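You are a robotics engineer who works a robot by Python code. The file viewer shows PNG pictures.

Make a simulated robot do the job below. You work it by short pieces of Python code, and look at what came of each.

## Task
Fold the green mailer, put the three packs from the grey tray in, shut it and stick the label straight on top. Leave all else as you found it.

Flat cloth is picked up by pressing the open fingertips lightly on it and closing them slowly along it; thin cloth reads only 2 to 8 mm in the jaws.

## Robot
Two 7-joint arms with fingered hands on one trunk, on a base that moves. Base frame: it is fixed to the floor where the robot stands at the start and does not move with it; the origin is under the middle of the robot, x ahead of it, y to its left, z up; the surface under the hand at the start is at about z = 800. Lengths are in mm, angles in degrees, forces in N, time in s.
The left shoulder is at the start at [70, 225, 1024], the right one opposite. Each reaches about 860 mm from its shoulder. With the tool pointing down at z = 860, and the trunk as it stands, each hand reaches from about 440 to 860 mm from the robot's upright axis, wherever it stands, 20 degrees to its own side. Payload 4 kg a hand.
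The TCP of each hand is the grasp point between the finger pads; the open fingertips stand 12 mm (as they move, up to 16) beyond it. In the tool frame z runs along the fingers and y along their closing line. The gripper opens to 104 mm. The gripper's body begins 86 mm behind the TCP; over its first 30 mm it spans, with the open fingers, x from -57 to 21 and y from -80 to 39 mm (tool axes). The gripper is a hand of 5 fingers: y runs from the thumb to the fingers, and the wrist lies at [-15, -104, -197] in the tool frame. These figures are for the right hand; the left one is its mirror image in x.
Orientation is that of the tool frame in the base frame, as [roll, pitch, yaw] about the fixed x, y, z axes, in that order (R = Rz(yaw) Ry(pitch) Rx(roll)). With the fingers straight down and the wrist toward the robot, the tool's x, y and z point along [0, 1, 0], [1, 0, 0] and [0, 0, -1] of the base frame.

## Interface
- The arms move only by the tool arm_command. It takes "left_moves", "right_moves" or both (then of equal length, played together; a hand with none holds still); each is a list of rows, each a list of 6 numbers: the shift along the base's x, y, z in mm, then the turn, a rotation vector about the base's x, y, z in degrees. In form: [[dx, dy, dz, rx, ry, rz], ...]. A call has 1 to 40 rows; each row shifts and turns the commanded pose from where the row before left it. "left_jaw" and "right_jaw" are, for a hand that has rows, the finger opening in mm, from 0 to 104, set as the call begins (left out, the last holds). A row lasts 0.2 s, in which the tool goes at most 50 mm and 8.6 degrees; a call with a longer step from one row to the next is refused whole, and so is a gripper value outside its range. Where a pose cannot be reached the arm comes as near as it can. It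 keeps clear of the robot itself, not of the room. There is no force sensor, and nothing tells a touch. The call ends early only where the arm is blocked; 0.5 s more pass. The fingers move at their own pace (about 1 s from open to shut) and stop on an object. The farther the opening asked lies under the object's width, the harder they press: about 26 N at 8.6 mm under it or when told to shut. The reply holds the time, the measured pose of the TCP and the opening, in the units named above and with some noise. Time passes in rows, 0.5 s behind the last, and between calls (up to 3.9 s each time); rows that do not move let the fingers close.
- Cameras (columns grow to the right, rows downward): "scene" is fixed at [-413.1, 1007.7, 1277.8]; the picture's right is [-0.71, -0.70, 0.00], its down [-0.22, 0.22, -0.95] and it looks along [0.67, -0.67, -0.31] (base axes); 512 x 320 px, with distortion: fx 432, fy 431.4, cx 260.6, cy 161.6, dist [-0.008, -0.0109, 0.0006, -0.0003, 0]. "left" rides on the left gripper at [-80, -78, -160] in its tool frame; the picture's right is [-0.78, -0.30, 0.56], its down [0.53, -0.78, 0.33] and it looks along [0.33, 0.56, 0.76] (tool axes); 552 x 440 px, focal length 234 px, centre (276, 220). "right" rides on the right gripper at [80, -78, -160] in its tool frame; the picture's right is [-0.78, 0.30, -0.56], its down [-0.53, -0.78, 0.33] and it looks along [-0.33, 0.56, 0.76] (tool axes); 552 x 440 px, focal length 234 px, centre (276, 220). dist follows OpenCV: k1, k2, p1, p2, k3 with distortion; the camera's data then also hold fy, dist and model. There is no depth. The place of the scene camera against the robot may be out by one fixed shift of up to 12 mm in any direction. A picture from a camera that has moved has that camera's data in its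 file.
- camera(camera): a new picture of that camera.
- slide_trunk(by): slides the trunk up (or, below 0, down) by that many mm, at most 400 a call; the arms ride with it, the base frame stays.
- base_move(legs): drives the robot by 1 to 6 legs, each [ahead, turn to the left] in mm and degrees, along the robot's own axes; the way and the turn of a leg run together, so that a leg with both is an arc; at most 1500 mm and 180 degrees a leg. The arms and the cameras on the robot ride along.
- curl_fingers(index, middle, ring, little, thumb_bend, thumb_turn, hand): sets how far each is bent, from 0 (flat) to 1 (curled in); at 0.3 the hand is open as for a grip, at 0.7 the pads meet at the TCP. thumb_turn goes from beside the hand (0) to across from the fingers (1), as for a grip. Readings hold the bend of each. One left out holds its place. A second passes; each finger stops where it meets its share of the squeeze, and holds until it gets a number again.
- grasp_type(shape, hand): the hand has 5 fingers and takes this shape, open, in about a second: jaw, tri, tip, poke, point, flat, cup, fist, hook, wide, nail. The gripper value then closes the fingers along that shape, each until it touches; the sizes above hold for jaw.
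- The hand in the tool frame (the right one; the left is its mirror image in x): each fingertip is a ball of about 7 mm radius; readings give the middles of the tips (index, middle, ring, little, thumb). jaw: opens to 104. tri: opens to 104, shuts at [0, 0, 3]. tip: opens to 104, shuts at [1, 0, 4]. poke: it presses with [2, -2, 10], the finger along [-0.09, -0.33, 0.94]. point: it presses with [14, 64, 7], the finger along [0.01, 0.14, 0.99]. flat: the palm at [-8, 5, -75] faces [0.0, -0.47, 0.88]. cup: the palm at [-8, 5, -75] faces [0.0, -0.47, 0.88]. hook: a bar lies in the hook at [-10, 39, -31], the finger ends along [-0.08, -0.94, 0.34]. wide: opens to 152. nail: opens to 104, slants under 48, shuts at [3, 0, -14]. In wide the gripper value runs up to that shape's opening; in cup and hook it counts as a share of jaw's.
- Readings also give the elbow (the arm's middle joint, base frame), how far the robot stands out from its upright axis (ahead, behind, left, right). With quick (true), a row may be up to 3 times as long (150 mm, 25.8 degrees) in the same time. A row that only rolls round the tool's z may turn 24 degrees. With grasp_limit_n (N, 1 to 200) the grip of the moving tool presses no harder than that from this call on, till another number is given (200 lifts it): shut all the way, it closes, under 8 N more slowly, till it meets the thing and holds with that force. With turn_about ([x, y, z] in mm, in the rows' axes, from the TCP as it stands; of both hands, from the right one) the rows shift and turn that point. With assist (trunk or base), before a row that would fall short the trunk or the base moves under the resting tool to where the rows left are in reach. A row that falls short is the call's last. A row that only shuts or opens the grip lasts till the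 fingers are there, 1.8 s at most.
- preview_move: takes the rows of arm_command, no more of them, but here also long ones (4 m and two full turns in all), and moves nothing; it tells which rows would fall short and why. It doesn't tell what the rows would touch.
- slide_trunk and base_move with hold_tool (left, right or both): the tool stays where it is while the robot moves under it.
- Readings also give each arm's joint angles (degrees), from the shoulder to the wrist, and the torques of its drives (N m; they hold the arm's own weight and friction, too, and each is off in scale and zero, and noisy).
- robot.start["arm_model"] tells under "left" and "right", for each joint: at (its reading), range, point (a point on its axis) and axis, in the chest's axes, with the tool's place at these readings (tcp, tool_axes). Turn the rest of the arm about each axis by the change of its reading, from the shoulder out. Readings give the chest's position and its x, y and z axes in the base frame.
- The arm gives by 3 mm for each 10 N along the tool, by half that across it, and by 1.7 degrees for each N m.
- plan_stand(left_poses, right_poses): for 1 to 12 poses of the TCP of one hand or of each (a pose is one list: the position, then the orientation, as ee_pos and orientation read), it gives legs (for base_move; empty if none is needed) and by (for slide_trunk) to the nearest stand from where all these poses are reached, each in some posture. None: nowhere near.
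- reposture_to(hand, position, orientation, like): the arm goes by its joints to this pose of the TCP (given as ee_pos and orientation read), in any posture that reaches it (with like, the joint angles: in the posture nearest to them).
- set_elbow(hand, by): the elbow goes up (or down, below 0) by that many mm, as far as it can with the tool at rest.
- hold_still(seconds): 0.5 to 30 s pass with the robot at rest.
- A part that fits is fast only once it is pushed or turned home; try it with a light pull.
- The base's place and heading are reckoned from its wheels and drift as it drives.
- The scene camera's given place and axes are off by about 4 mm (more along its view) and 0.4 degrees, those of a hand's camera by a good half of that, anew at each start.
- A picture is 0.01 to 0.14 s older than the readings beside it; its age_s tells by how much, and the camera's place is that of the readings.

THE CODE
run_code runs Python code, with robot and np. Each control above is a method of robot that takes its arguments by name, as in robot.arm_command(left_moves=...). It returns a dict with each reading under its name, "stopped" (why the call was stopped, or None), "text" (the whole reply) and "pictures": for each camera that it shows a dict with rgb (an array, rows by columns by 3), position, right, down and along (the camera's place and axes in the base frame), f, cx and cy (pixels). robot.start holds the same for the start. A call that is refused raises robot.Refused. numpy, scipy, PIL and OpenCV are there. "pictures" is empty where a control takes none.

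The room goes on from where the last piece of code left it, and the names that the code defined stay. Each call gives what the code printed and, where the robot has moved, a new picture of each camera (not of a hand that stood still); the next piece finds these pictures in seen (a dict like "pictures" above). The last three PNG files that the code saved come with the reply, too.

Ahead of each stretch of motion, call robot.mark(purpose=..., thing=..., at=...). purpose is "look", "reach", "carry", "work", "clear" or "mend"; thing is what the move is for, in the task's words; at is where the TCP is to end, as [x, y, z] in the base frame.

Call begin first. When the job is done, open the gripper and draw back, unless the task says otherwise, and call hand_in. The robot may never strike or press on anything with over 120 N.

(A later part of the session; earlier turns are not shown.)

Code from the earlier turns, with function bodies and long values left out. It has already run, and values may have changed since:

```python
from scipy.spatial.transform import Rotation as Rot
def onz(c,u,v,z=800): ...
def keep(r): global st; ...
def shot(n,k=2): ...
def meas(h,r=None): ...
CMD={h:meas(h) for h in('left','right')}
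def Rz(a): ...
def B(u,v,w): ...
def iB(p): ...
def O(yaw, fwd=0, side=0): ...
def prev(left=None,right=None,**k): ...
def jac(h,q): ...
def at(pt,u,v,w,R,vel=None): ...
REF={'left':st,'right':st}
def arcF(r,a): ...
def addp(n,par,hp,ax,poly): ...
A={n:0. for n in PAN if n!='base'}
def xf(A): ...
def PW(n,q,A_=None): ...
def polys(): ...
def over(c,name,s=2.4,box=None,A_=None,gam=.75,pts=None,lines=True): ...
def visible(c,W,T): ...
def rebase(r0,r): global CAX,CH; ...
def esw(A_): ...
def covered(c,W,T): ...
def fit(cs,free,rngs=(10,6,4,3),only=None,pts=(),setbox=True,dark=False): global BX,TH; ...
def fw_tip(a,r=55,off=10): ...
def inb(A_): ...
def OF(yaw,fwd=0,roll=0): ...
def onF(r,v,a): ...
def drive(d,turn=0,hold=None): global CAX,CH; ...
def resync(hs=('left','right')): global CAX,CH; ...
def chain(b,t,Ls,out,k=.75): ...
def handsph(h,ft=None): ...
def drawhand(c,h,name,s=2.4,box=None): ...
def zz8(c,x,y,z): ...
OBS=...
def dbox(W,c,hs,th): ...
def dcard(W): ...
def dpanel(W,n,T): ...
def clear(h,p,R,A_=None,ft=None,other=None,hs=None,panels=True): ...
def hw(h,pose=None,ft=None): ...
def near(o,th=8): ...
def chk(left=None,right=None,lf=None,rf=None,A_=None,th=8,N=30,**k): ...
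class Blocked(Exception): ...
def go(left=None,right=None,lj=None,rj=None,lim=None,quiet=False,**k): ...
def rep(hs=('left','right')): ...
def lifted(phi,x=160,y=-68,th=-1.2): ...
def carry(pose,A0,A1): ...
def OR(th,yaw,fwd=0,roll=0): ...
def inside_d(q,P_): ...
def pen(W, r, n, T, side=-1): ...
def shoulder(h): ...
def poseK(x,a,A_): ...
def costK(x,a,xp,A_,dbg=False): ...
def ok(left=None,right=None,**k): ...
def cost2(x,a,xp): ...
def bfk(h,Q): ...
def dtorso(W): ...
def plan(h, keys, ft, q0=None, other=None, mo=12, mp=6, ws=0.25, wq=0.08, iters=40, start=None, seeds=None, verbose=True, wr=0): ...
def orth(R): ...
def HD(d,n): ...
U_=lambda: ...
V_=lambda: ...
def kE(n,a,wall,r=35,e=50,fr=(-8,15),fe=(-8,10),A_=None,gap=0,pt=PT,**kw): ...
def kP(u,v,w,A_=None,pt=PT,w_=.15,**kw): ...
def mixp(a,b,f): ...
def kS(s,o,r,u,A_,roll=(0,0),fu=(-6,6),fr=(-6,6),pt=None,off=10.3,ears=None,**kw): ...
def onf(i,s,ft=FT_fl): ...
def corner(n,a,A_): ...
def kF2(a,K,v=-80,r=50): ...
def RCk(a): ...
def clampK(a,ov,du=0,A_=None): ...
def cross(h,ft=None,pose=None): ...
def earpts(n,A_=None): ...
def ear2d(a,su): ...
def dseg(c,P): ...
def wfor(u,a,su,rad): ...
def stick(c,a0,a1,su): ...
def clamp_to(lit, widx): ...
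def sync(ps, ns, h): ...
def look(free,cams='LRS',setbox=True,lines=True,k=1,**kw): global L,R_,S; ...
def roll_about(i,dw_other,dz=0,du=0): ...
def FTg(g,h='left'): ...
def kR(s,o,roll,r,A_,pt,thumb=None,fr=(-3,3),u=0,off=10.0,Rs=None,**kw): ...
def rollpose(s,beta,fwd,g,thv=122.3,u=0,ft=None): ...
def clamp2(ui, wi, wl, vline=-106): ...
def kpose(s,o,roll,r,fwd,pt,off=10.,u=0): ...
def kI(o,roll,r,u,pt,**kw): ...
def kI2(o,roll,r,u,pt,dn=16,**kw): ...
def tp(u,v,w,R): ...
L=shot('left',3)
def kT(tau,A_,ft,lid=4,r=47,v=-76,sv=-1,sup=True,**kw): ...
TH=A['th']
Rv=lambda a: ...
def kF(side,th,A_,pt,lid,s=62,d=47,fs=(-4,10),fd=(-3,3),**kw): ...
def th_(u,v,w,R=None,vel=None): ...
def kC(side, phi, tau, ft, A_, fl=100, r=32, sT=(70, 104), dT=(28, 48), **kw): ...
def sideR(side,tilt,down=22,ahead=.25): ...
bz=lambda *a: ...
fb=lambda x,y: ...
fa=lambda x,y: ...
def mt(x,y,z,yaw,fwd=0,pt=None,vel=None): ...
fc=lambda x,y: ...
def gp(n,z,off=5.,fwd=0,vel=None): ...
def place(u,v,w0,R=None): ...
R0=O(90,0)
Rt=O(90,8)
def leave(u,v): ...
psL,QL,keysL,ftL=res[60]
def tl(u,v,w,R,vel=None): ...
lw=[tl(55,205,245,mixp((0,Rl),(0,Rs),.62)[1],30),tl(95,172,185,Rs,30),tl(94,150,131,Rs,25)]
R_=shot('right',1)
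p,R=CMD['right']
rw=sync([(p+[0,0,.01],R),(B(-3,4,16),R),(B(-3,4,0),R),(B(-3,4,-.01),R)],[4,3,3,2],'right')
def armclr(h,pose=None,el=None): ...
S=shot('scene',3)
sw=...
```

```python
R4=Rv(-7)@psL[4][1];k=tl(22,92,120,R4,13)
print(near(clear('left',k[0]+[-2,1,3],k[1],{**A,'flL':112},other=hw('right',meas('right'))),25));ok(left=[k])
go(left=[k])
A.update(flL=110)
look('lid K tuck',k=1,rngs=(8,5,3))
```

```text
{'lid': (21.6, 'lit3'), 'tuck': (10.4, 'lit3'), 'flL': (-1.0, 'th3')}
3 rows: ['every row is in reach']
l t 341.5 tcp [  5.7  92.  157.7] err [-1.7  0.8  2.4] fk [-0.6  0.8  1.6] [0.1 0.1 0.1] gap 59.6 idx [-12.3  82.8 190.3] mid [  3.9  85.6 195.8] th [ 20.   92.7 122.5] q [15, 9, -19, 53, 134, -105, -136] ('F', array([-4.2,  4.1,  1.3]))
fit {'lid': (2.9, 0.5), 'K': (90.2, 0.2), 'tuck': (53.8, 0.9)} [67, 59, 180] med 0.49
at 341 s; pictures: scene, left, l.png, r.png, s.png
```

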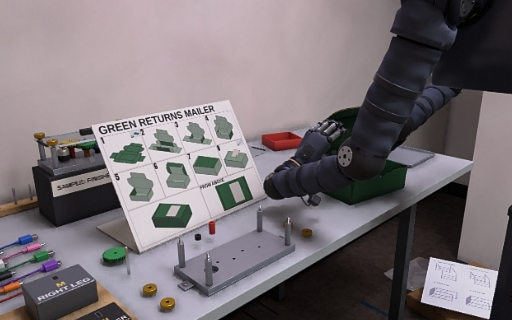

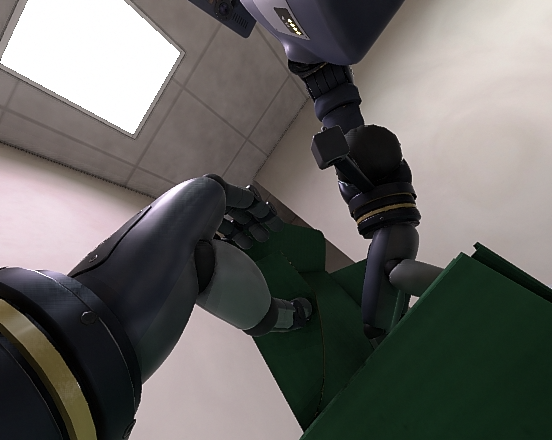

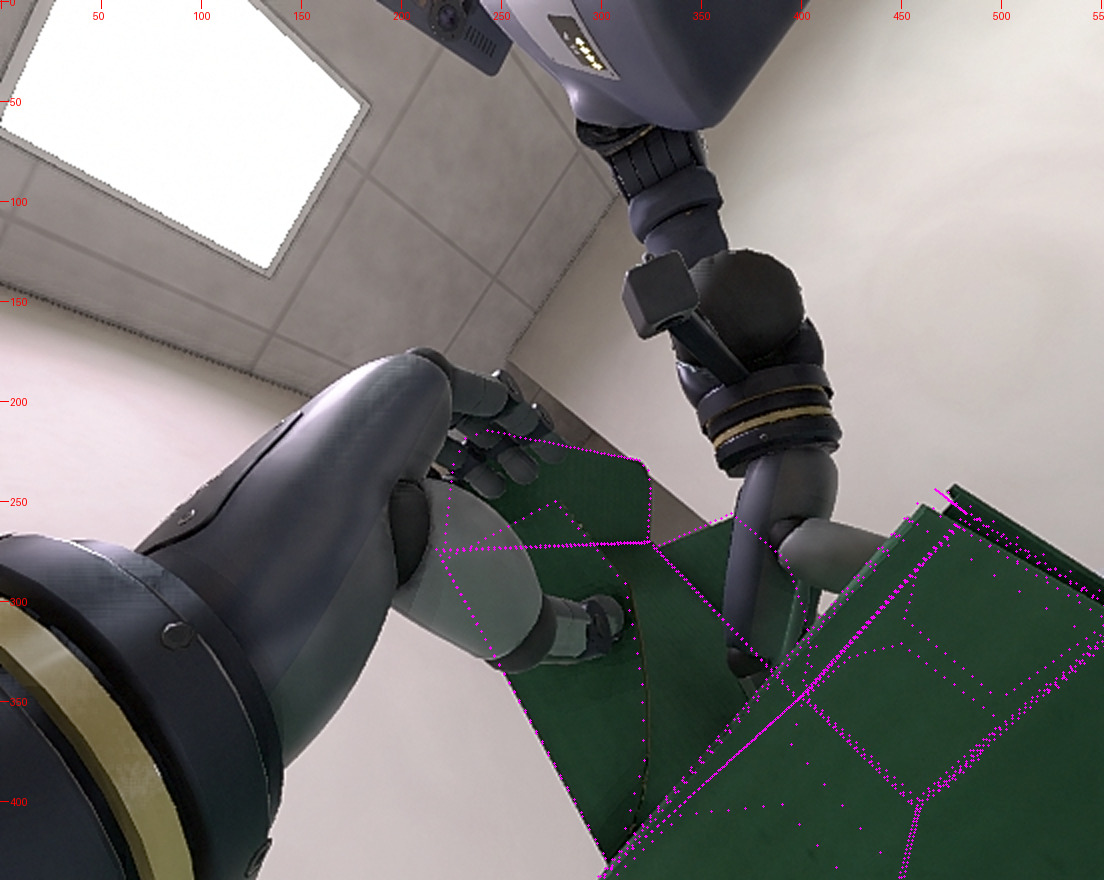

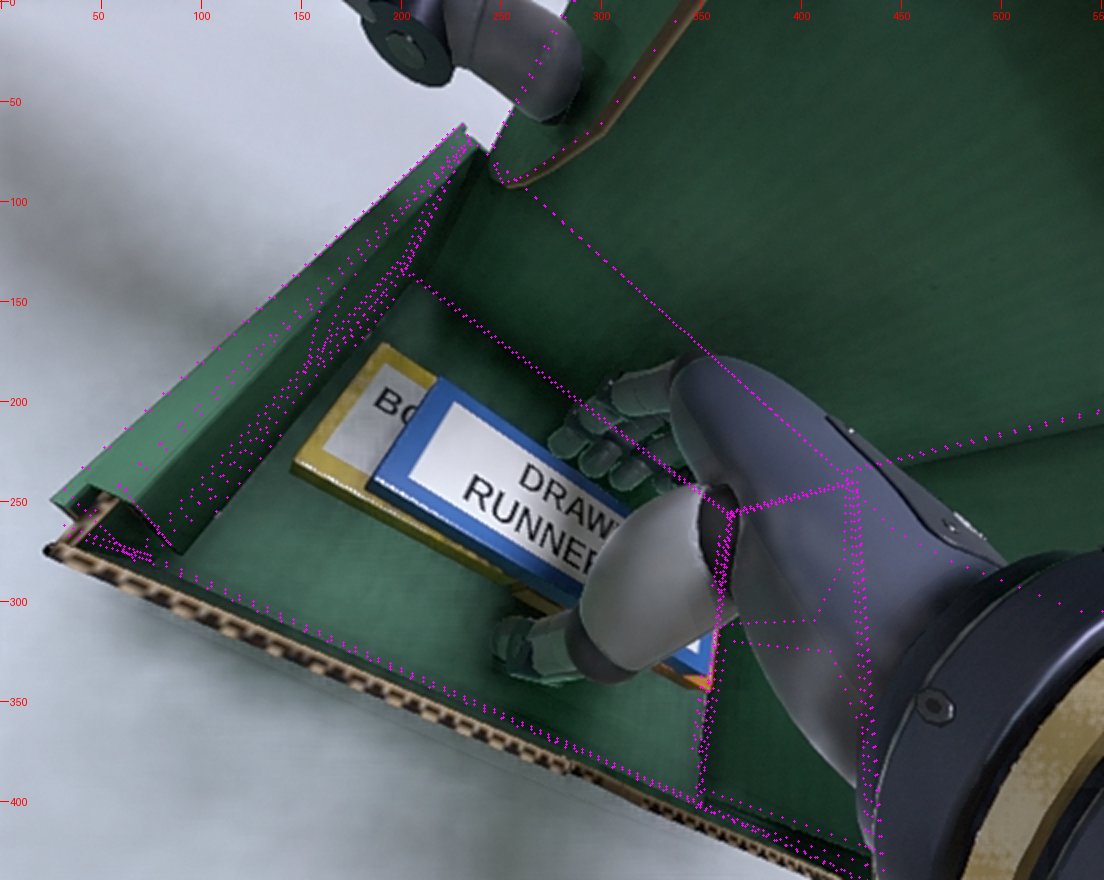

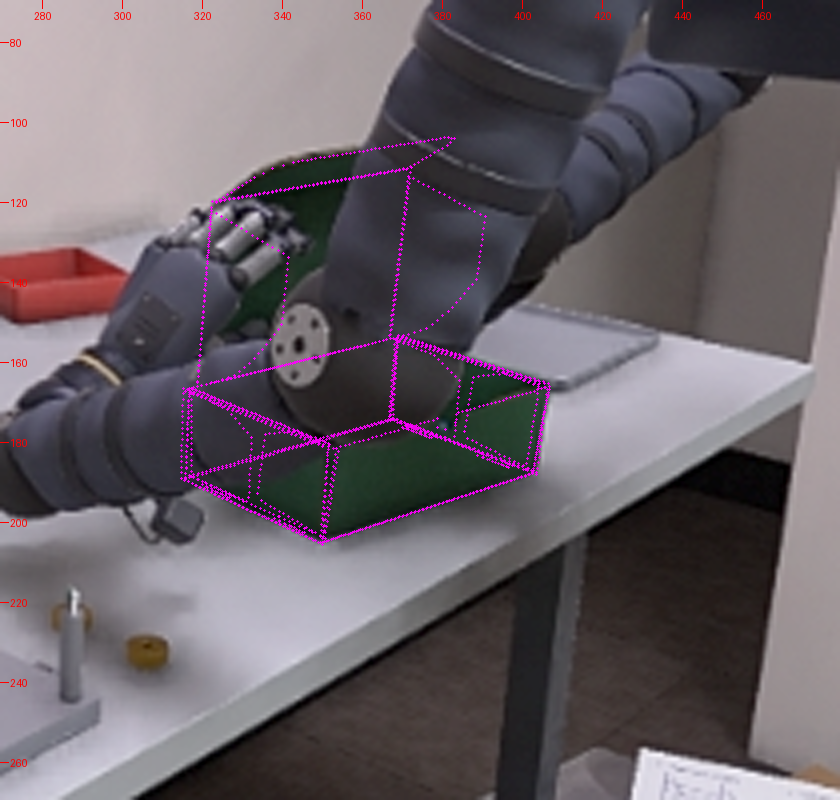

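```python
fit([L,R_,S],'F',dark=True,rngs=(20,12,6,4))
A9={**A,'K':90.}
def kC(side,phi,tau,ft,A_,fl=100,r=22,lift=0,sT=(76,106),dT=(34,46),vf=71,**kw):
    sv=1 if side=='L' else -1;n='fl'+side;A2={**A_,'lid':180-phi-A_['K'],'tuck':tau,'flL':fl,'flR':fl};T=xf(A2);Rt,tt=T['tuck'];Rf,tf=T[n]
    def cost(p,R,el):
        q=(p+R@ft[4]-tf)@Rf;s=q[:,0]-143;d=sv*q[:,1]-102
        return np.array([2*(q[:,2]+10.3),np.maximum(0,s-sT[1])+np.maximum(0,sT[0]-s),np.maximum(0,d-dT[1])+np.maximum(0,dT[0]-d),.1*(d-41)])
    return dict(pt=ft[0],p=Rt@np.array([283.7+r,sv*vf,-10.3-lift])+tt,A=A2,touch={'tuck':-1,n:-1},free=[(Rt@[1,0,0],-3,3),(Rt@[0,1,0],-3,3)],cost=cost,**kw)
GC=70;CL={}
for side,h in(('R','right'),('L','left')):
    ft=FTg(GC,h)-[0,0,3.6]
    keys=[kC(side,87.5,53.5,ft,A9,lift=9)]+[kC(side,ph,ta,ft,A9) for ph,ta in((84,64),(72,70),(56,70),(40,70))]
    ps,Q,c=plan(h,keys,ft,seeds=[sideR(side,t) for t in(12,10,0,-15,-30)],q0=[-14,44,-14,99,-23,59,69] if side=='R' else [12,5,-5,75,110,-100,-85],iters=60,mp=4)
    CL[side]=(ps,Q,keys,ft)
    for (p,R),k in zip(ps,keys):
        Rf,tf=xf(k['A'])['fl'+side];print('  ',iB(p).round(0),'thumb s,d',(((p+R@ft[4])-tf)@Rf-[143,0,0]).round(0),iB(p+R@ft[4]).round(0),(R.T@Rz(TH)).round(2).tolist())
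```

```text
fit {'F': (83.1, 0.1)} [72, 82, 181] med 0.49
cost 38.4
0 pt [ 55. -74. 240.] e 0.2 dir [0.38 0.82 0.42] palm [-0.04  0.47 -0.88] q [-17, 43, -12, 102, -21, 48, 69] {'flR': (0.3, 'th3')}
1 pt [ 36. -72. 228.] e 0.0 dir [0.29 0.84 0.46] palm [ 0.08  0.46 -0.88] q [-17, 40, -11, 99, -25, 55, 61] {'tuck': (-0.0, 'idx3'), 'flR': (0.4, 'th3')}
2 pt [  3. -70. 214.] e 0.0 dir [0.16 0.86 0.48] palm [ 0.19  0.45 -0.87] q [-19, 39, -11, 98, -28, 62, 53] {'tuck': (-0.0, 'idx3'), 'flR': (0.4, 'th3')}
3 pt [-33. -68. 190.] e 0.0 dir [0.01 0.88 0.47] palm [ 0.31  0.44 -0.84] q [-19, 37, -12, 94, -32, 70, 43] {'lid': (3.9, 'mid3'), 'tuck': (0.0, 'idx3'), 'flR': (0.4, 'th3')}
4 pt [-63. -68. 157.] e 0.2 dir [-0.14  0.89  0.44] palm [ 0.45  0.45 -0.77] q [-17, 35, -14, 88, -36, 78, 30] {'lid': (3.2, 'mid3'), 'tuck': (-0.7, 'mid3'), 'flR': (0.5, 'th3')}
   [ 46. -94. 203.] thumb s,d [  95. -135.  -11.] [  33. -106.  164.] [[-0.92, 0.32, 0.21], [0.32, 0.34, 0.88], [0.21, 0.88, -0.42]]
   [ 34. -93. 190.] thumb s,d [  84. -137.  -11.] [  27. -106.  150.] [[-0.95, 0.29, 0.07], [0.17, 0.36, 0.92], [0.24, 0.89, -0.4]]
   [  8. -91. 178.] thumb s,d [  83. -140.  -11.] [   8. -105.  137.] [[-0.97, 0.23, -0.09], [0.01, 0.39, 0.92], [0.25, 0.89, -0.38]]
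   [-21. -89. 156.] thumb s,d [  85. -145.  -11.] [ -12. -104.  116.] [[-0.95, 0.16, -0.27], [-0.19, 0.41, 0.89], [0.25, 0.9, -0.36]]
   [-42. -89. 126.] thumb s,d [  86. -148.  -11.] [ -25. -104.   89.] [[-0.88, 0.09, -0.46], [-0.39, 0.4, 0.83], [0.26, 0.91, -0.32]]
cost 38.9
0 pt [ 55.  74. 240.] e 0.2 dir [ 0.4  -0.81  0.42] palm [-0.01 -0.46 -0.89] q [1, 1, 1, 91, 102, -78, -78] {'flL': (0.4, 'th3')}
1 pt [ 36.  72. 228.] e 0.0 dir [ 0.3  -0.84  0.45] palm [ 0.08 -0.45 -0.89] q [2, 1, 1, 87, 104, -84, -88] {'tuck': (-0.0, 'idx3'), 'flL': (0.4, 'th3')}
2 pt [  3.  69. 214.] e 0.0 dir [ 0.17 -0.87  0.47] palm [ 0.18 -0.44 -0.88] q [1, 2, 1, 86, 106, -90, -98] {'tuck': (0.0, 'idx3'), 'flL': (0.4, 'th3')}
3 pt [-34.  68. 190.] e 0.0 dir [ 0.01 -0.88  0.47] palm [ 0.3  -0.45 -0.84] q [1, 3, 0, 82, 107, -98, -112] {'lid': (3.9, 'mid3'), 'tuck': (0.0, 'idx3'), 'flL': (0.4, 'th3')}
4 pt [-63.  68. 157.] e 0.3 dir [-0.15 -0.89  0.43] palm [ 0.43 -0.45 -0.78] q [2, 4, -2, 76, 105, -105, -127] {'lid': (3.1, 'mid3'), 'tuck': (-0.9, 'mid3'), 'flL': (0.5, 'th3')}
   [ 46.  94. 203.] thumb s,d [ 95. 135. -11.] [ 33. 106. 164.] [[0.91, 0.36, -0.19], [0.32, -0.34, 0.88], [0.25, -0.87, -0.42]]
   [ 33.  92. 191.] thumb s,d [ 84. 138. -11.] [ 26. 106. 150.] [[0.95, 0.3, -0.07], [0.19, -0.37, 0.91], [0.25, -0.88, -0.41]]
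   [  7.  90. 178.] thumb s,d [ 84. 141. -11.] [  7. 105. 137.] [[0.97, 0.23, 0.08], [0.02, -0.4, 0.92], [0.25, -0.89, -0.39]]
   [-21.  89. 155.] thumb s,d [ 85. 145. -11.] [-12. 104. 116.] [[0.95, 0.14, 0.26], [-0.18, -0.41, 0.89], [0.24, -0.9, -0.36]]
   [-42.  89. 126.] thumb s,d [ 86. 148. -11.] [-25. 104.  89.] [[0.89, 0.06, 0.45], [-0.39, -0.41, 0.83], [0.23, -0.91, -0.34]]
at 341 s; pictures: none, as the robot has not moved
```

```python
A8={**A,'K':90.,'lid':2.5,'flL':62,'flR':65}
ftl,ftr=CL['L'][3],CL['R'][3]
KL0,KR0=CL['L'][0][0],CL['R'][0][0]
PEL=(KL0[0]+bz(0,40,2),KL0[1]);PER=(KR0[0]+bz(0,-40,2),KR0[1])
pl,Rl=CMD['left'];pr,Rc=CMD['right']
def tl(u,v,w,R,vel=None):
    p=B(u,v,w)-R@ftl[4];return (p,R)+((vel,) if vel else ())
lw=[(pl+bz(6,46,2),Rl),tl(30,158,142,mixp((0,Rl),(0,PEL[1]),.5)[1]),PEL,(PEL[0]+[0,0,.01],PEL[1])]
lw=sync(lw,[3,4,4,15],'left')
rw=[(pr+[0,0,.01],Rc),(B(-4,4,45),R0),(B(-8,4,74),R0),(B(-28,0,100),O(90,4)),(B(-58,-70,108),Rt),(B(-50,-190,125),mixp((0,Rt),(0,PER[1]),.2)[1]),(B(5,-200,180),mixp((0,Rt),(0,PER[1]),.68)[1]),PER]
print(np.degrees(Rot.from_matrix(PER[1]@Rt.T).magnitude()))
rw=sync(rw,[3,2,1,1,2,4,8,5],'right')
chk(left=lw,right=rw,lf=ftl,rf=ftr,A_=A8,N=100,th=14,w=8.4);r=prev(left=lw,right=rw,w=8.4)
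```

```text
83.79033573141213
 chk left {'flL': (-9.0, 'th3', 0.07)}
 chk right {'table': (-9.0, 'mid3', 0.0), 'base': (-8.8, 'mid3', 0.12), 'F': (5.2, 'th2', 0.0), 'K': (5.7, 'mid1', 0.0), 'lid': (6.5, 'mid1', 0.19), 'flR': (4.8, 'mid1', 0.41)}
26 rows: ['every row is in reach']
at 341 s; pictures: scene
```

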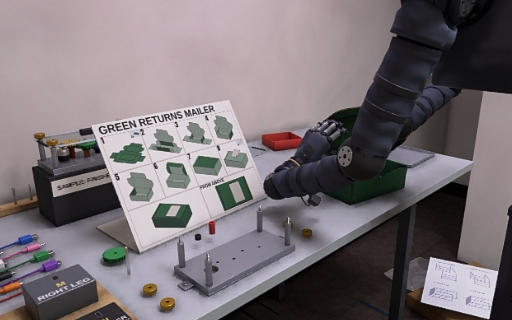

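```python
lw=[(pl+bz(6,46,2),Rl),tl(30,158,142,mixp((0,Rl),(0,PEL[1]),.5)[1]),PEL,(PEL[0]+[0,0,.01],PEL[1])]
lw=sync(lw,[3,6,6,7],'left')
rw=[(pr+[0,0,.01],Rc),(B(-4,4,45),R0),(B(-8,4,74),R0),(B(-32,0,101),O(90,4)),(B(-64,-66,110),Rt),(B(-56,-190,125),mixp((0,Rt),(0,PER[1]),.2)[1]),(B(5,-195,180),mixp((0,Rt),(0,PER[1]),.68)[1]),PER]
rw=sync(rw,[3,2,1,1,2,4,5,4],'right')
chk(left=lw,right=rw,lf=ftl,rf=ftr,A_=A8,N=100,th=14,w=8.4);ok(left=lw,right=rw,w=8.4)
robot.mark(purpose="reach",thing="lid and dust flaps of the green mailer",at=KR0[0].round(0).tolist())
go(left=lw,right=rw,w=8.4,lj=70)
A.update(flL=62,flR=65,lid=2)
look('x y th lid K tuck flL flR',k=2,rngs=(8,5,3))
```

```text
chk left {'flL': (-8.9, 'th3', 0.06)}
 chk right {'table': (-9.0, 'mid3', 0.0), 'base': (-8.5, 'th3', 0.14), 'F': (5.2, 'th2', 0.0), 'K': (5.7, 'mid1', 0.0), 'lid': (6.5, 'mid1', 0.22), 'flR': (10.7, 'mid1', 0.49)}
22 rows: ['every row is in reach']
l t 348.3 tcp [ 44.3 132.9 206.8] err [-1.6 -0.5  1.3] fk [-1.1 -1.1 -0. ] [-0.2 -0.3  0.2] gap 68.7 idx [ 53.5 113.6 242.4] mid [ 68.4 119.2 240.6] th [ 31.9 145.  168.1] q [5, 26, -20, 90, 131, -61, -90] ('F', array([-8.2, 13.2,  2.1]))
r t 348.3 tcp [  44.4 -134.1  207.6] err [-1.7 -0.1  2.2] fk [-0.2  0.5 -0. ] [-0.1 -0.1  0.1] gap 72.0 idx [  54.2 -115.   244.2] mid [  68.8 -120.   239.7] th [  31.6 -145.6  167.9] q [-21, 33, 4, 100, -37, 60, 84] ('F', array([-15.8, -16.8,   2.9]))
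fit {'x': (233.0, 0.1), 'y': (-75.6, 0.2), 'th': (-11.2, 0.1), 'lid': (2.8, 0.4), 'K': (89.8, 0.3), 'tuck': (52.6, 0.4), 'flL': (58.5, 1.9), 'flR': (68.2, 2.5)} [202, 209, 211] med 0.5
at 348 s; pictures: scene, right, left, l.png, r.png, s.png
```

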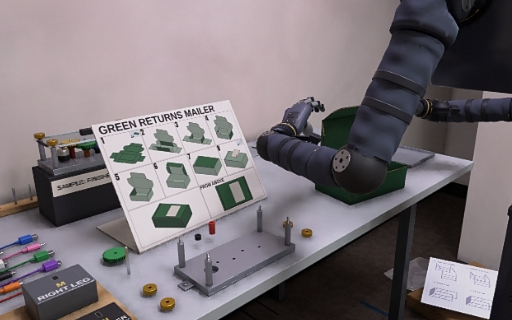

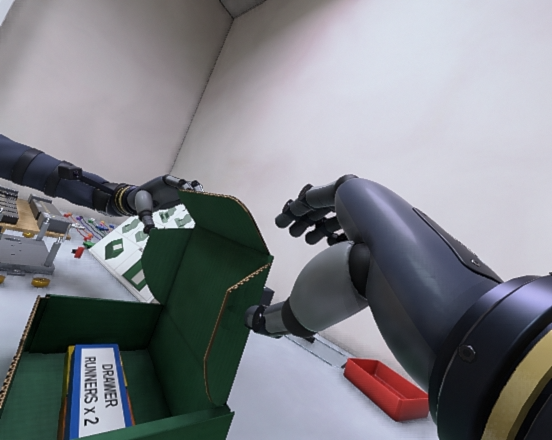

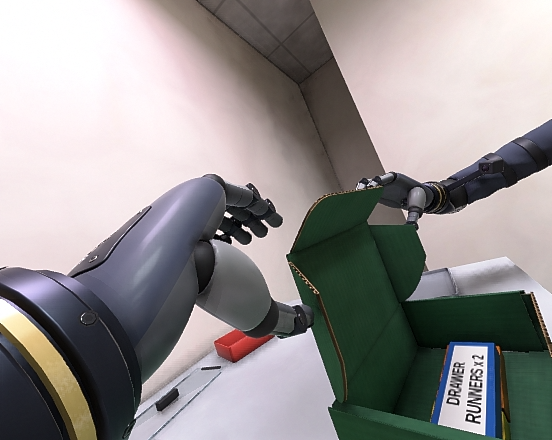

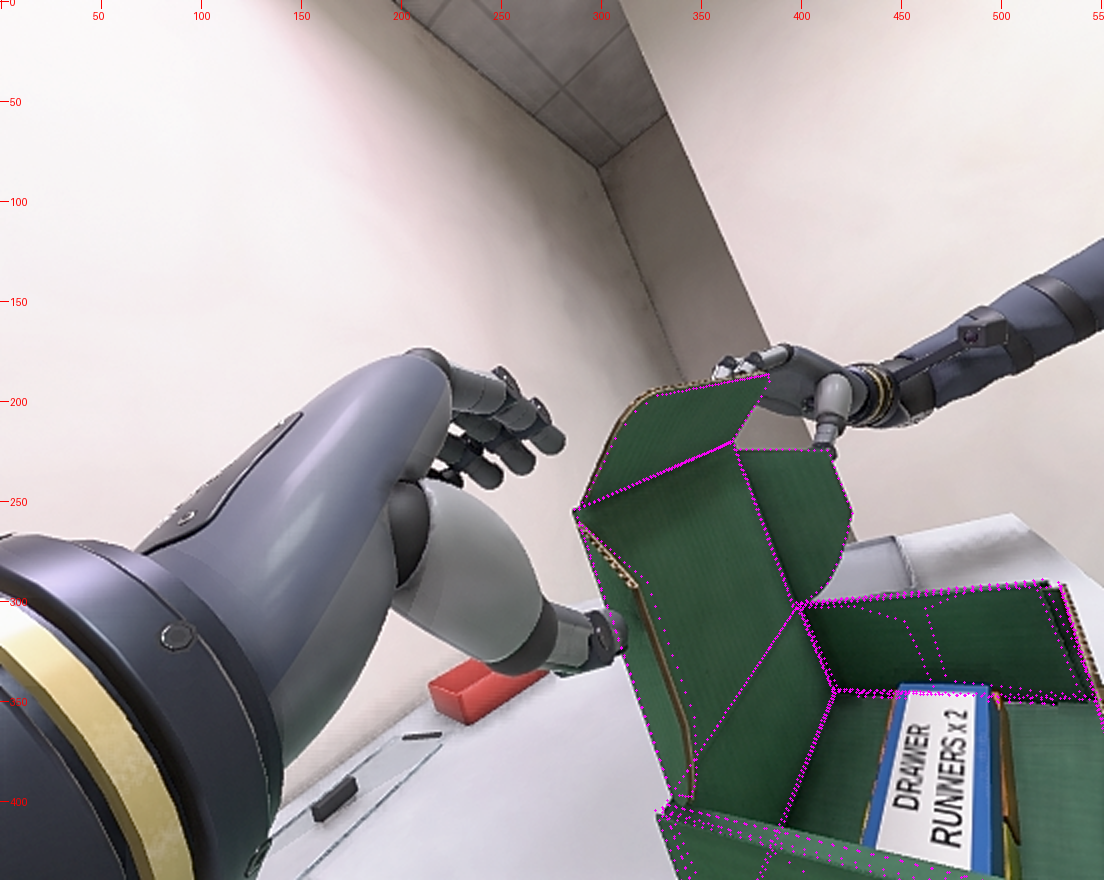

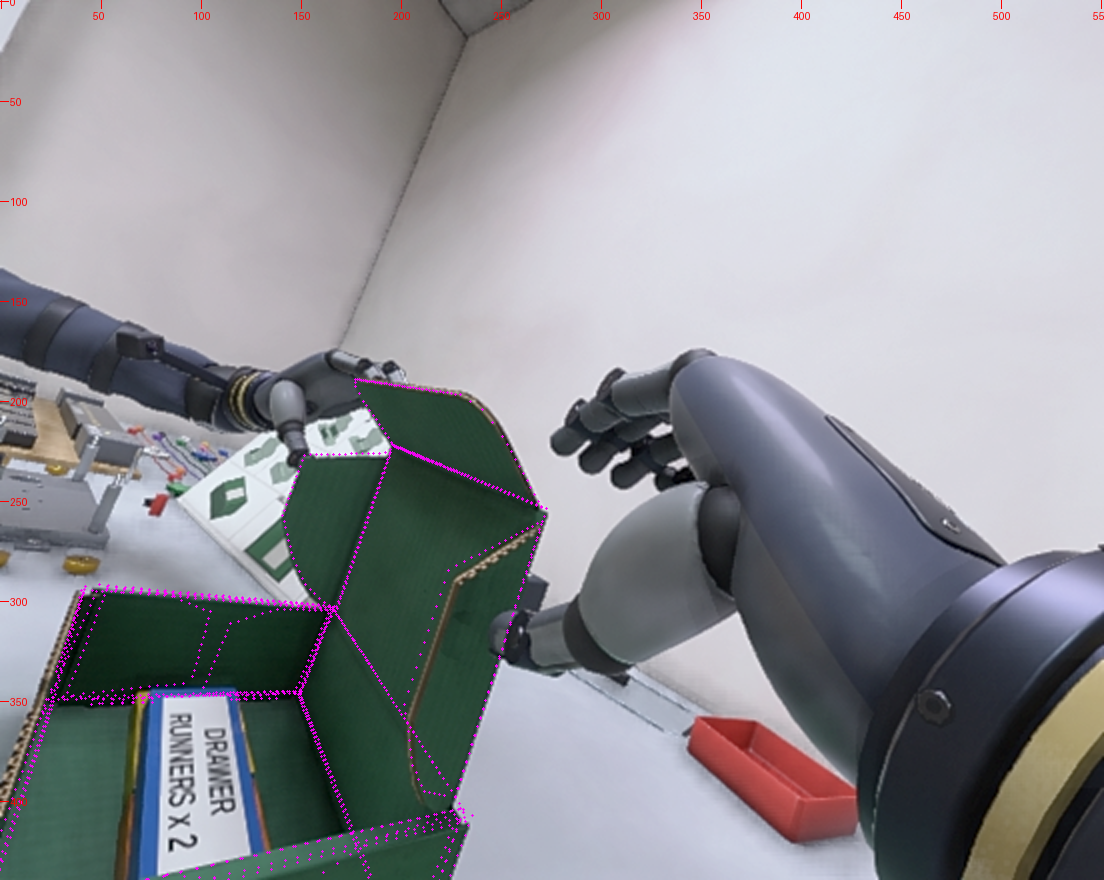

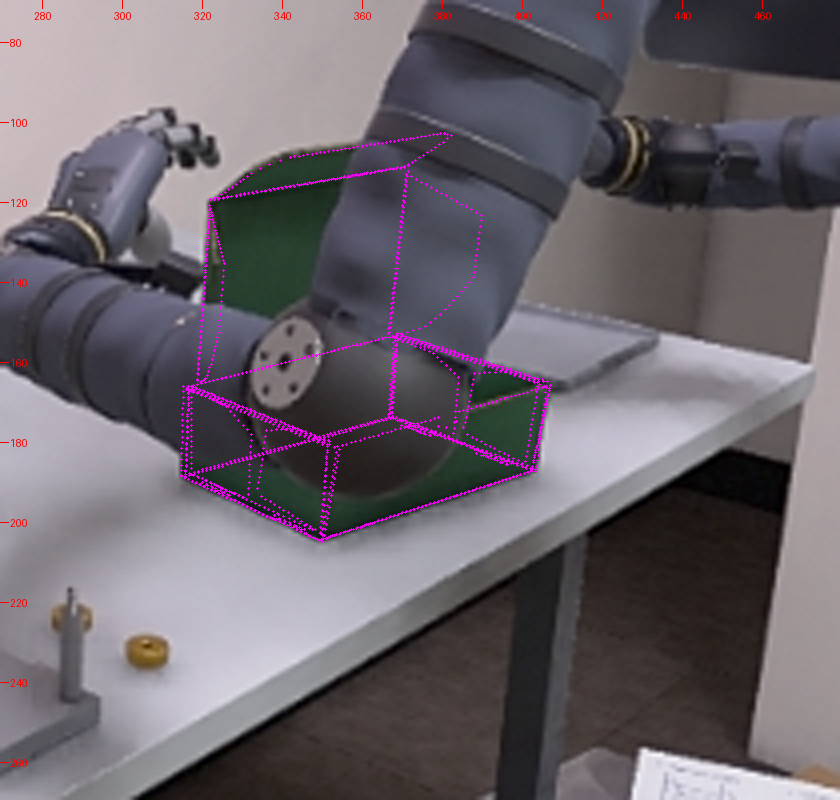

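```python
Aall=dict(A);own={}
for c,nm in((L,'left'),(R_,'right')):
    A.update(Aall);fit([c],'x y z flL flR',dark=True,rngs=(6,4,3),setbox=False);own[nm]=np.array([A['x'],A['y'],A['z']])
A.update(Aall)
B_plan=np.array([CL['L'][2][0]['A'][k] for k in 'xyz'])
print(B_plan,own)
```

```text
fit {'x': (232.8, 0.3), 'y': (-74.1, 0.4), 'z': (803.4, 0.2), 'flL': (52.8, 29.6), 'flR': (66.9, 2.3)} [199] med 0.5
fit {'x': (232.4, 0.2), 'y': (-76.6, 0.3), 'z': (801.1, 0.2), 'flL': (56.5, 1.3), 'flR': (56.3, 30.6)} [208] med 0.53
[230.20964865 -71.85819964 803.5       ] {'left': array([232.76572571, -74.09328812, 803.41762534]), 'right': array([232.43749986, -76.60833044, 801.07861446])}
at 348 s; pictures: none, as the robot has not moved
```

```python
dL=np.array([4.,-1.7,-1.3]);dR=np.array([3.9,-4.3,-3.])
KL=[(p+dL,R) for p,R in CL['L'][0]];KR=[(p+dR,R) for p,R in CL['R'][0]]
ok(left=KL,right=KR,v=12,w=5)
robot.mark(purpose="work",thing="dust flaps of the mailer's lid",at=KR[0][0].round(0).tolist())
go(left=[(KL[0][0]+bz(-3,0,1),KL[0][1])],right=[(KR[0][0]+bz(-3,0,1),KR[0][1])],n=4)
A.update(flL=100,flR=100)
look('x y th lid tuck',k=1,rngs=(8,5,3))
```

```text
14 rows: ['every row is in reach']
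l t 349.5 tcp [ 41.9  96.7 205.2] err [-1.4  1.   2. ] fk [-1.8  0.2  0.6] [-0.1 -0.2  0.3] gap 68.7 idx [ 51.3  77.5 240.8] mid [ 66.1  83.1 238.9] th [ 28.4 109.4 166.2] q [5, 22, -23, 92, 128, -57, -89] ('F', array([-8.3, 10.3,  1.6]))
r t 349.5 tcp [ 43.5 -95.5 201.4] err [-1.1 -1.4  0. ] fk [-0.6 -0.9 -0.9] [-0.3  0.   0.2] gap 66.9 idx [ 53.3 -76.3 237.9] mid [ 67.9 -81.3 233.4] th [  29.5 -108.3  162.5] q [-19, 31, 0, 102, -40, 55, 83] ('F', array([-13.1, -11.7,   2.4]))
fit {'x': (232.9, 0.1), 'y': (-75.7, 0.2), 'th': (-11.6, 0.1), 'lid': (3.0, 0.1), 'tuck': (51.5, 0.3)} [165, 192, 191] med 0.53
at 349 s; pictures: scene, right, left, l.png, r.png, s.png
```

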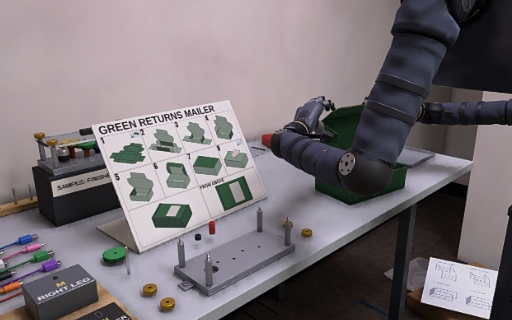

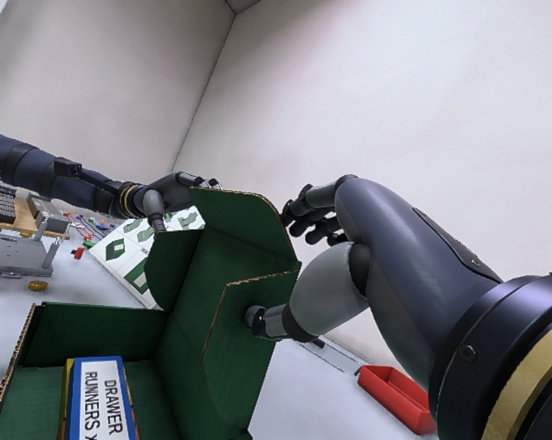

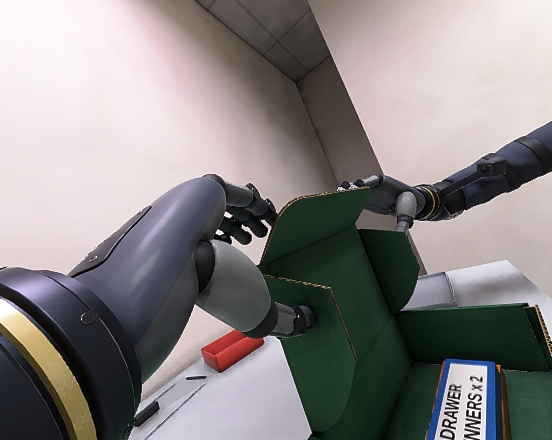

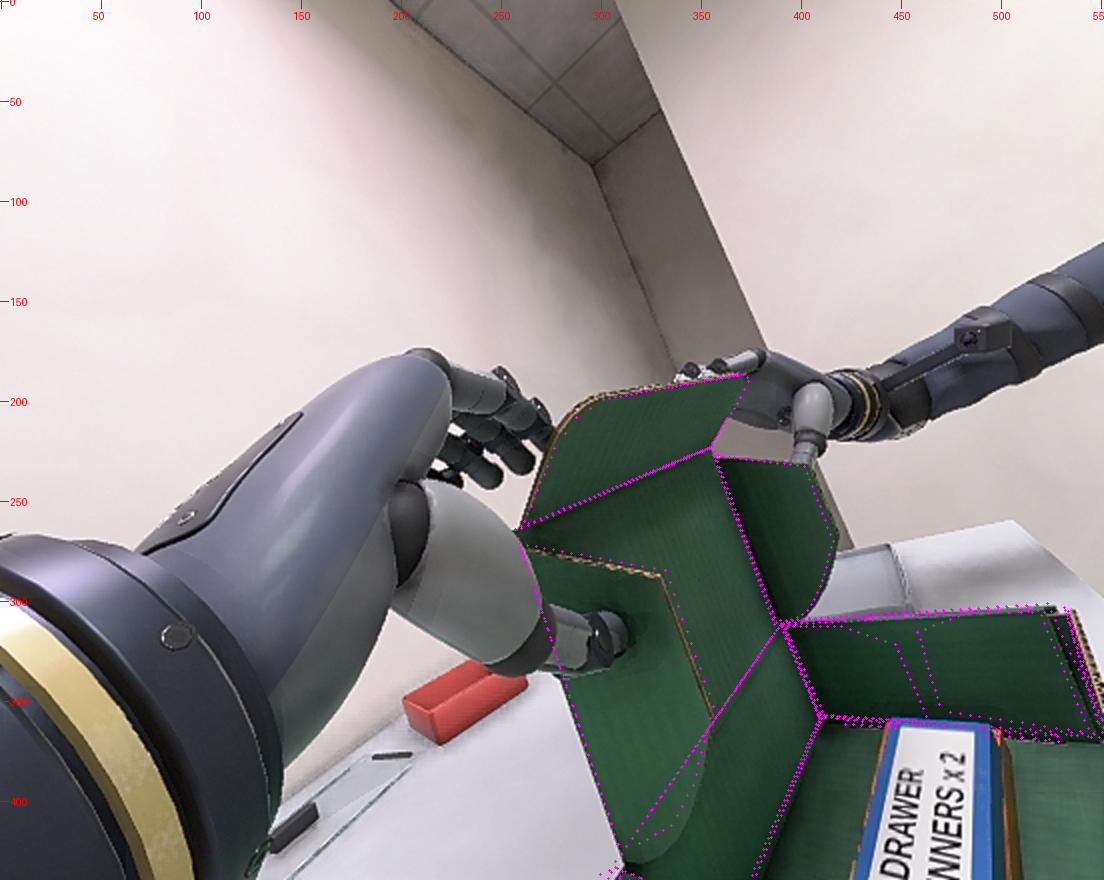

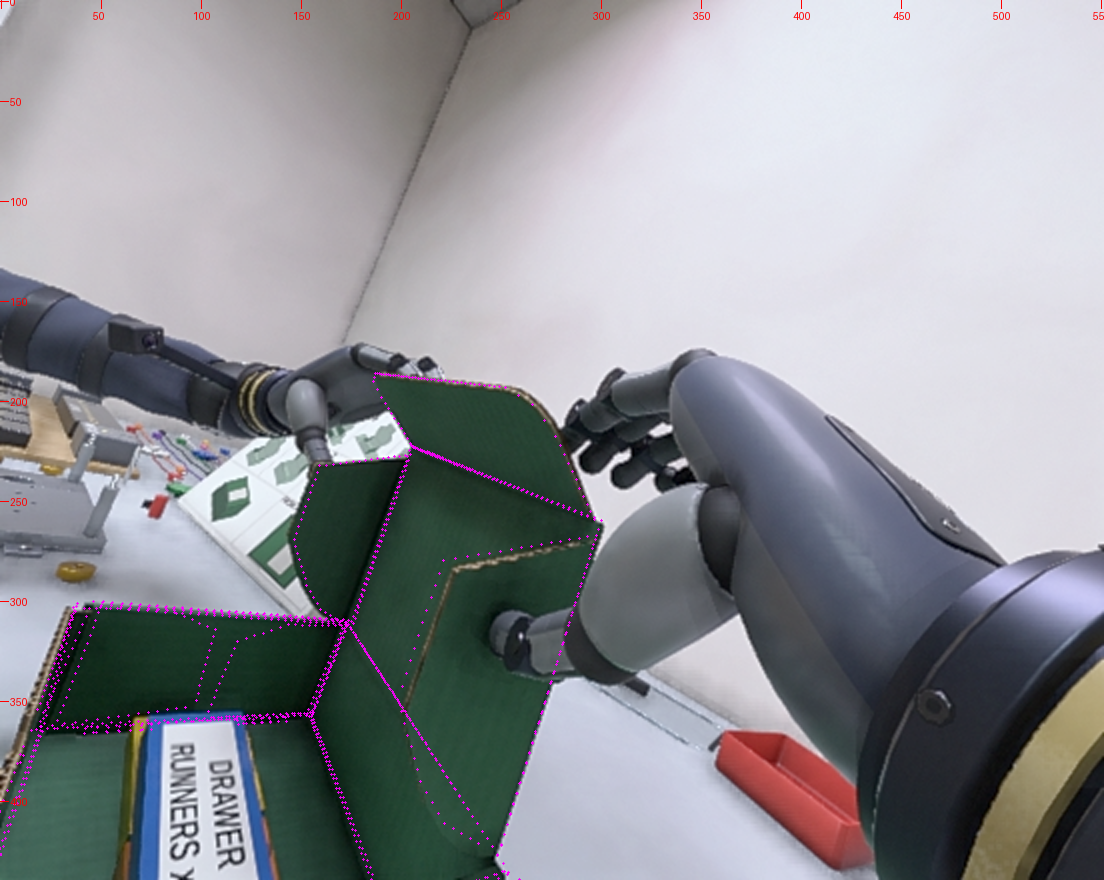

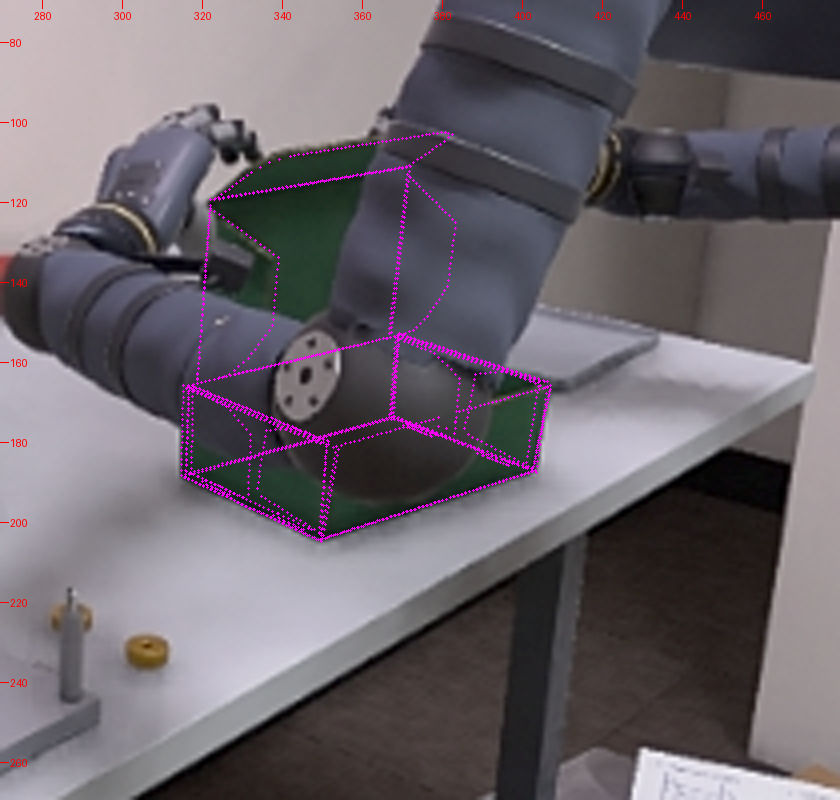

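```python
KL=[(p+bz(0,-2,-1),R) for p,R in KL];KR=[(p+bz(0,2,0),R) for p,R in KR]
robot.mark(purpose="work",thing="lid of the green mailer",at=KR[-1][0].round(0).tolist())
go(left=sync(KL[1:3],[2,4],'left'),right=sync(KR[1:3],[2,4],'right'))
A.update(lid=18,tuck=68)
look('x y th lid tuck',k=1,rngs=(16,10,5,3))
```

```text
l t 351.2 tcp [  5.7  90.4 176.1] err [-1.9  0.   0.5] fk [-1.8 -0.   1.1] [ 0.1 -0.3  0.4] gap 69.4 idx [  3.2  69.  212.6] mid [ 18.   72.9 214.2] th [  5.7 105.8 134.3] q [5, 21, -23, 86, 129, -71, -108] ('F', array([-7.4,  7.3,  0.1]))
r t 351.2 tcp [ 10.  -90.5 176.2] err [-0.3 -1.6  1.4] fk [ 0.4 -2.2  0.8] [-0.1 -0.1 -0.5] gap 72.9 idx [  4.5 -68.6 213.4] mid [ 22.3 -73.4 213.4] th [  10.2 -104.6  135.1] q [-19, 28, 0, 96, -42, 69, 64] ('F', array([-11.6, -10.6,   0.9]))
fit {'x': (230.8, 0.2), 'y': (-74.5, 0.2), 'th': (-11.3, 0.1), 'lid': (18.3, 0.1), 'tuck': (61.8, 0.3)} [175, 178, 162] med 0.56
at 351 s; pictures: scene, right, left, l.png, r.png, s.png
```

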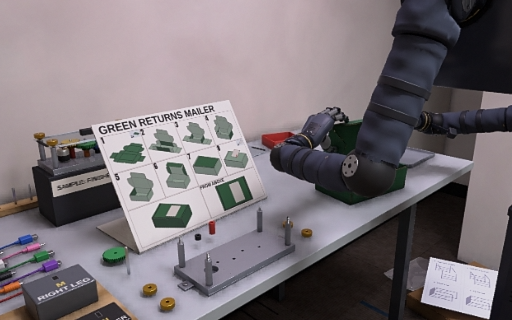

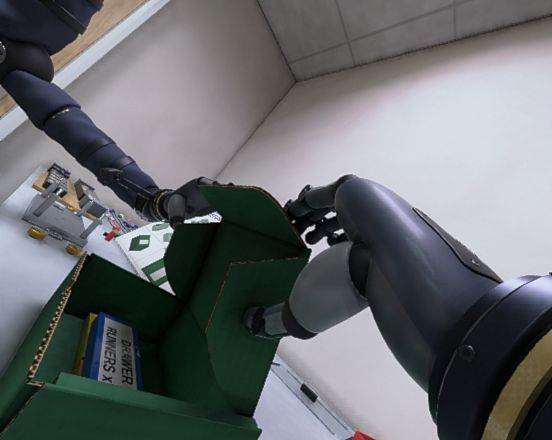

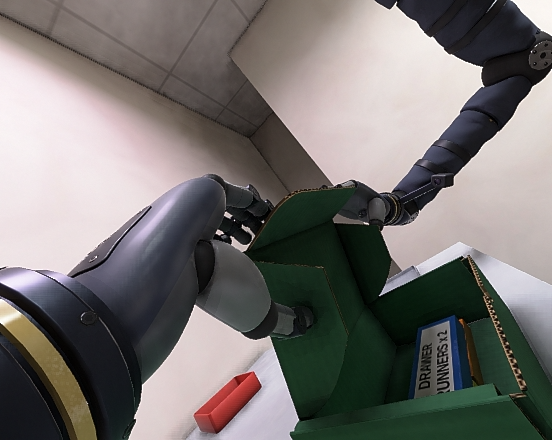

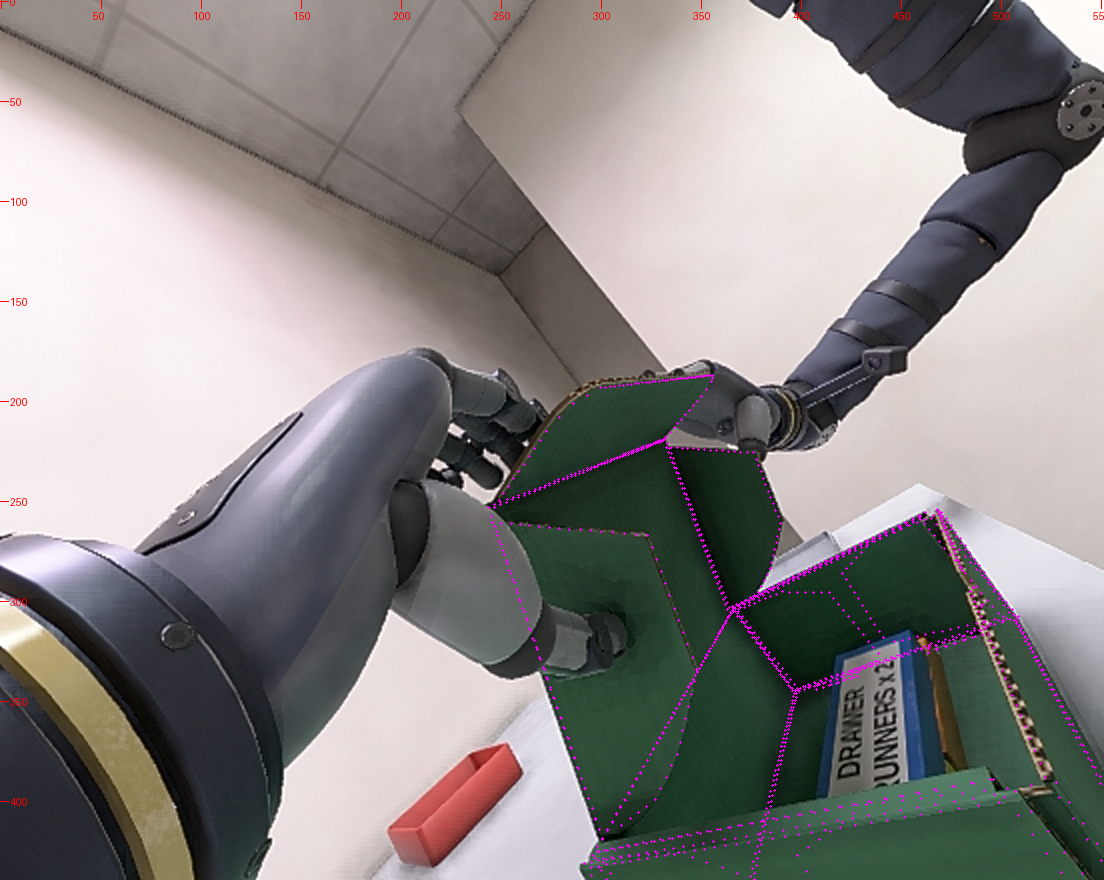

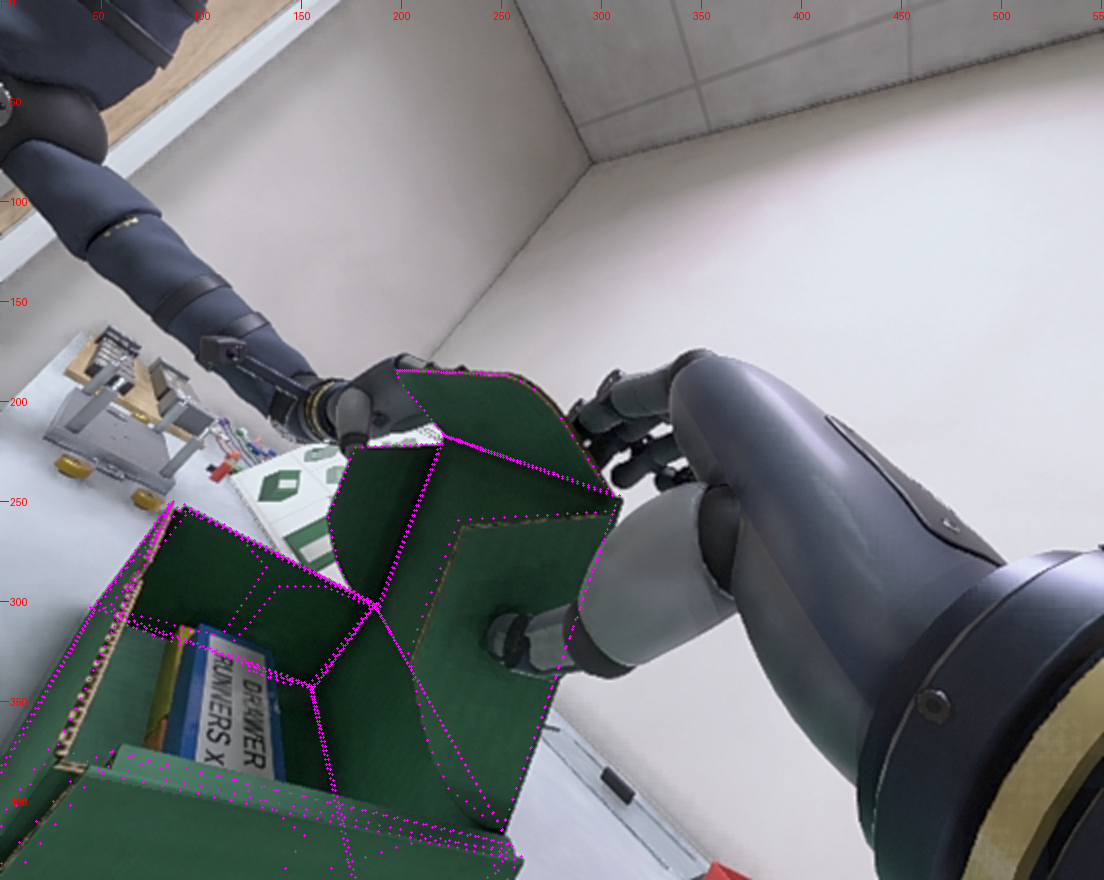

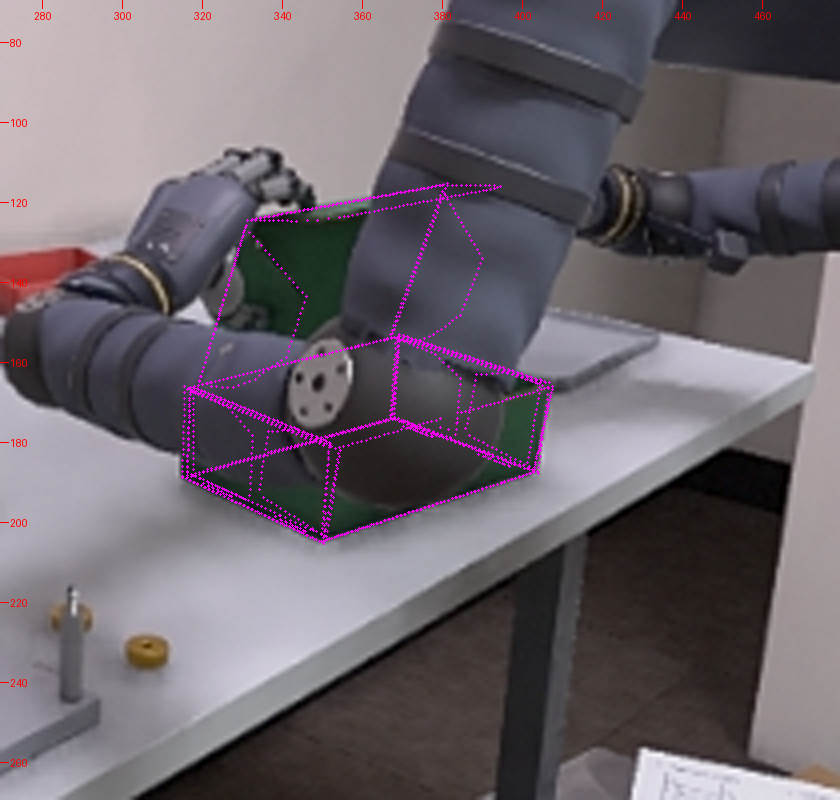

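```python
lw=sync([KL[3],(KL[4][0]+[0,0,2.5],KL[4][1])],[4,4],'left');rw=sync([KR[3],(KR[4][0]+bz(-2,0,2),KR[4][1])],[4,4],'right')
ok(left=lw,right=rw)
go(left=lw,right=rw)
A.update(lid=50,tuck=66)
look('x y th lid tuck',k=1,rngs=(16,10,5,3));print(armclr('left'),armclr('right'))
```

```text
8 rows: ['every row is in reach']
l t 353.3 tcp [-39.3  88.3 127.5] err [-0.2  0.   1.4] fk [-0.8  0.2  0.3] [-0.4 -0.4 -0.1] gap 63.3 idx [-59.   68.8 155.4] mid [-43.4  70.4 162.6] th [-22.  101.9  94. ] q [6, 19, -24, 75, 125, -90, -134] ('F', array([-5.3,  5.1,  0.6]))
r t 353.3 tcp [-41.  -89.6 125.2] err [-1.  -1.4  0.4] fk [-0.2 -1.5 -0.3] [-0.1  0.2 -0.1] gap 69.9 idx [-61.1 -68.9 154.4] mid [-45.7 -70.3 163.1] th [ -24.3 -103.8   88.3] q [-18, 25, -1, 88, -49, 86, 39] ('F', array([-9.7, -9.5,  3.6]))
fit {'x': (229.8, 0.1), 'y': (-74.0, 0.4), 'th': (-11.2, 0.1), 'lid': (50.0, 0.1), 'tuck': (66.5, 0.2)} [168, 175, 110] med 0.56
(array([261., 237., 917.]), array([ -22.,  322., 1022.]), {'gear': 33.0}) (array([ 131., -373.,  913.]), array([-151., -365., 1045.]), {})
at 353 s; pictures: scene, right, left, l.png, r.png, s.png
```

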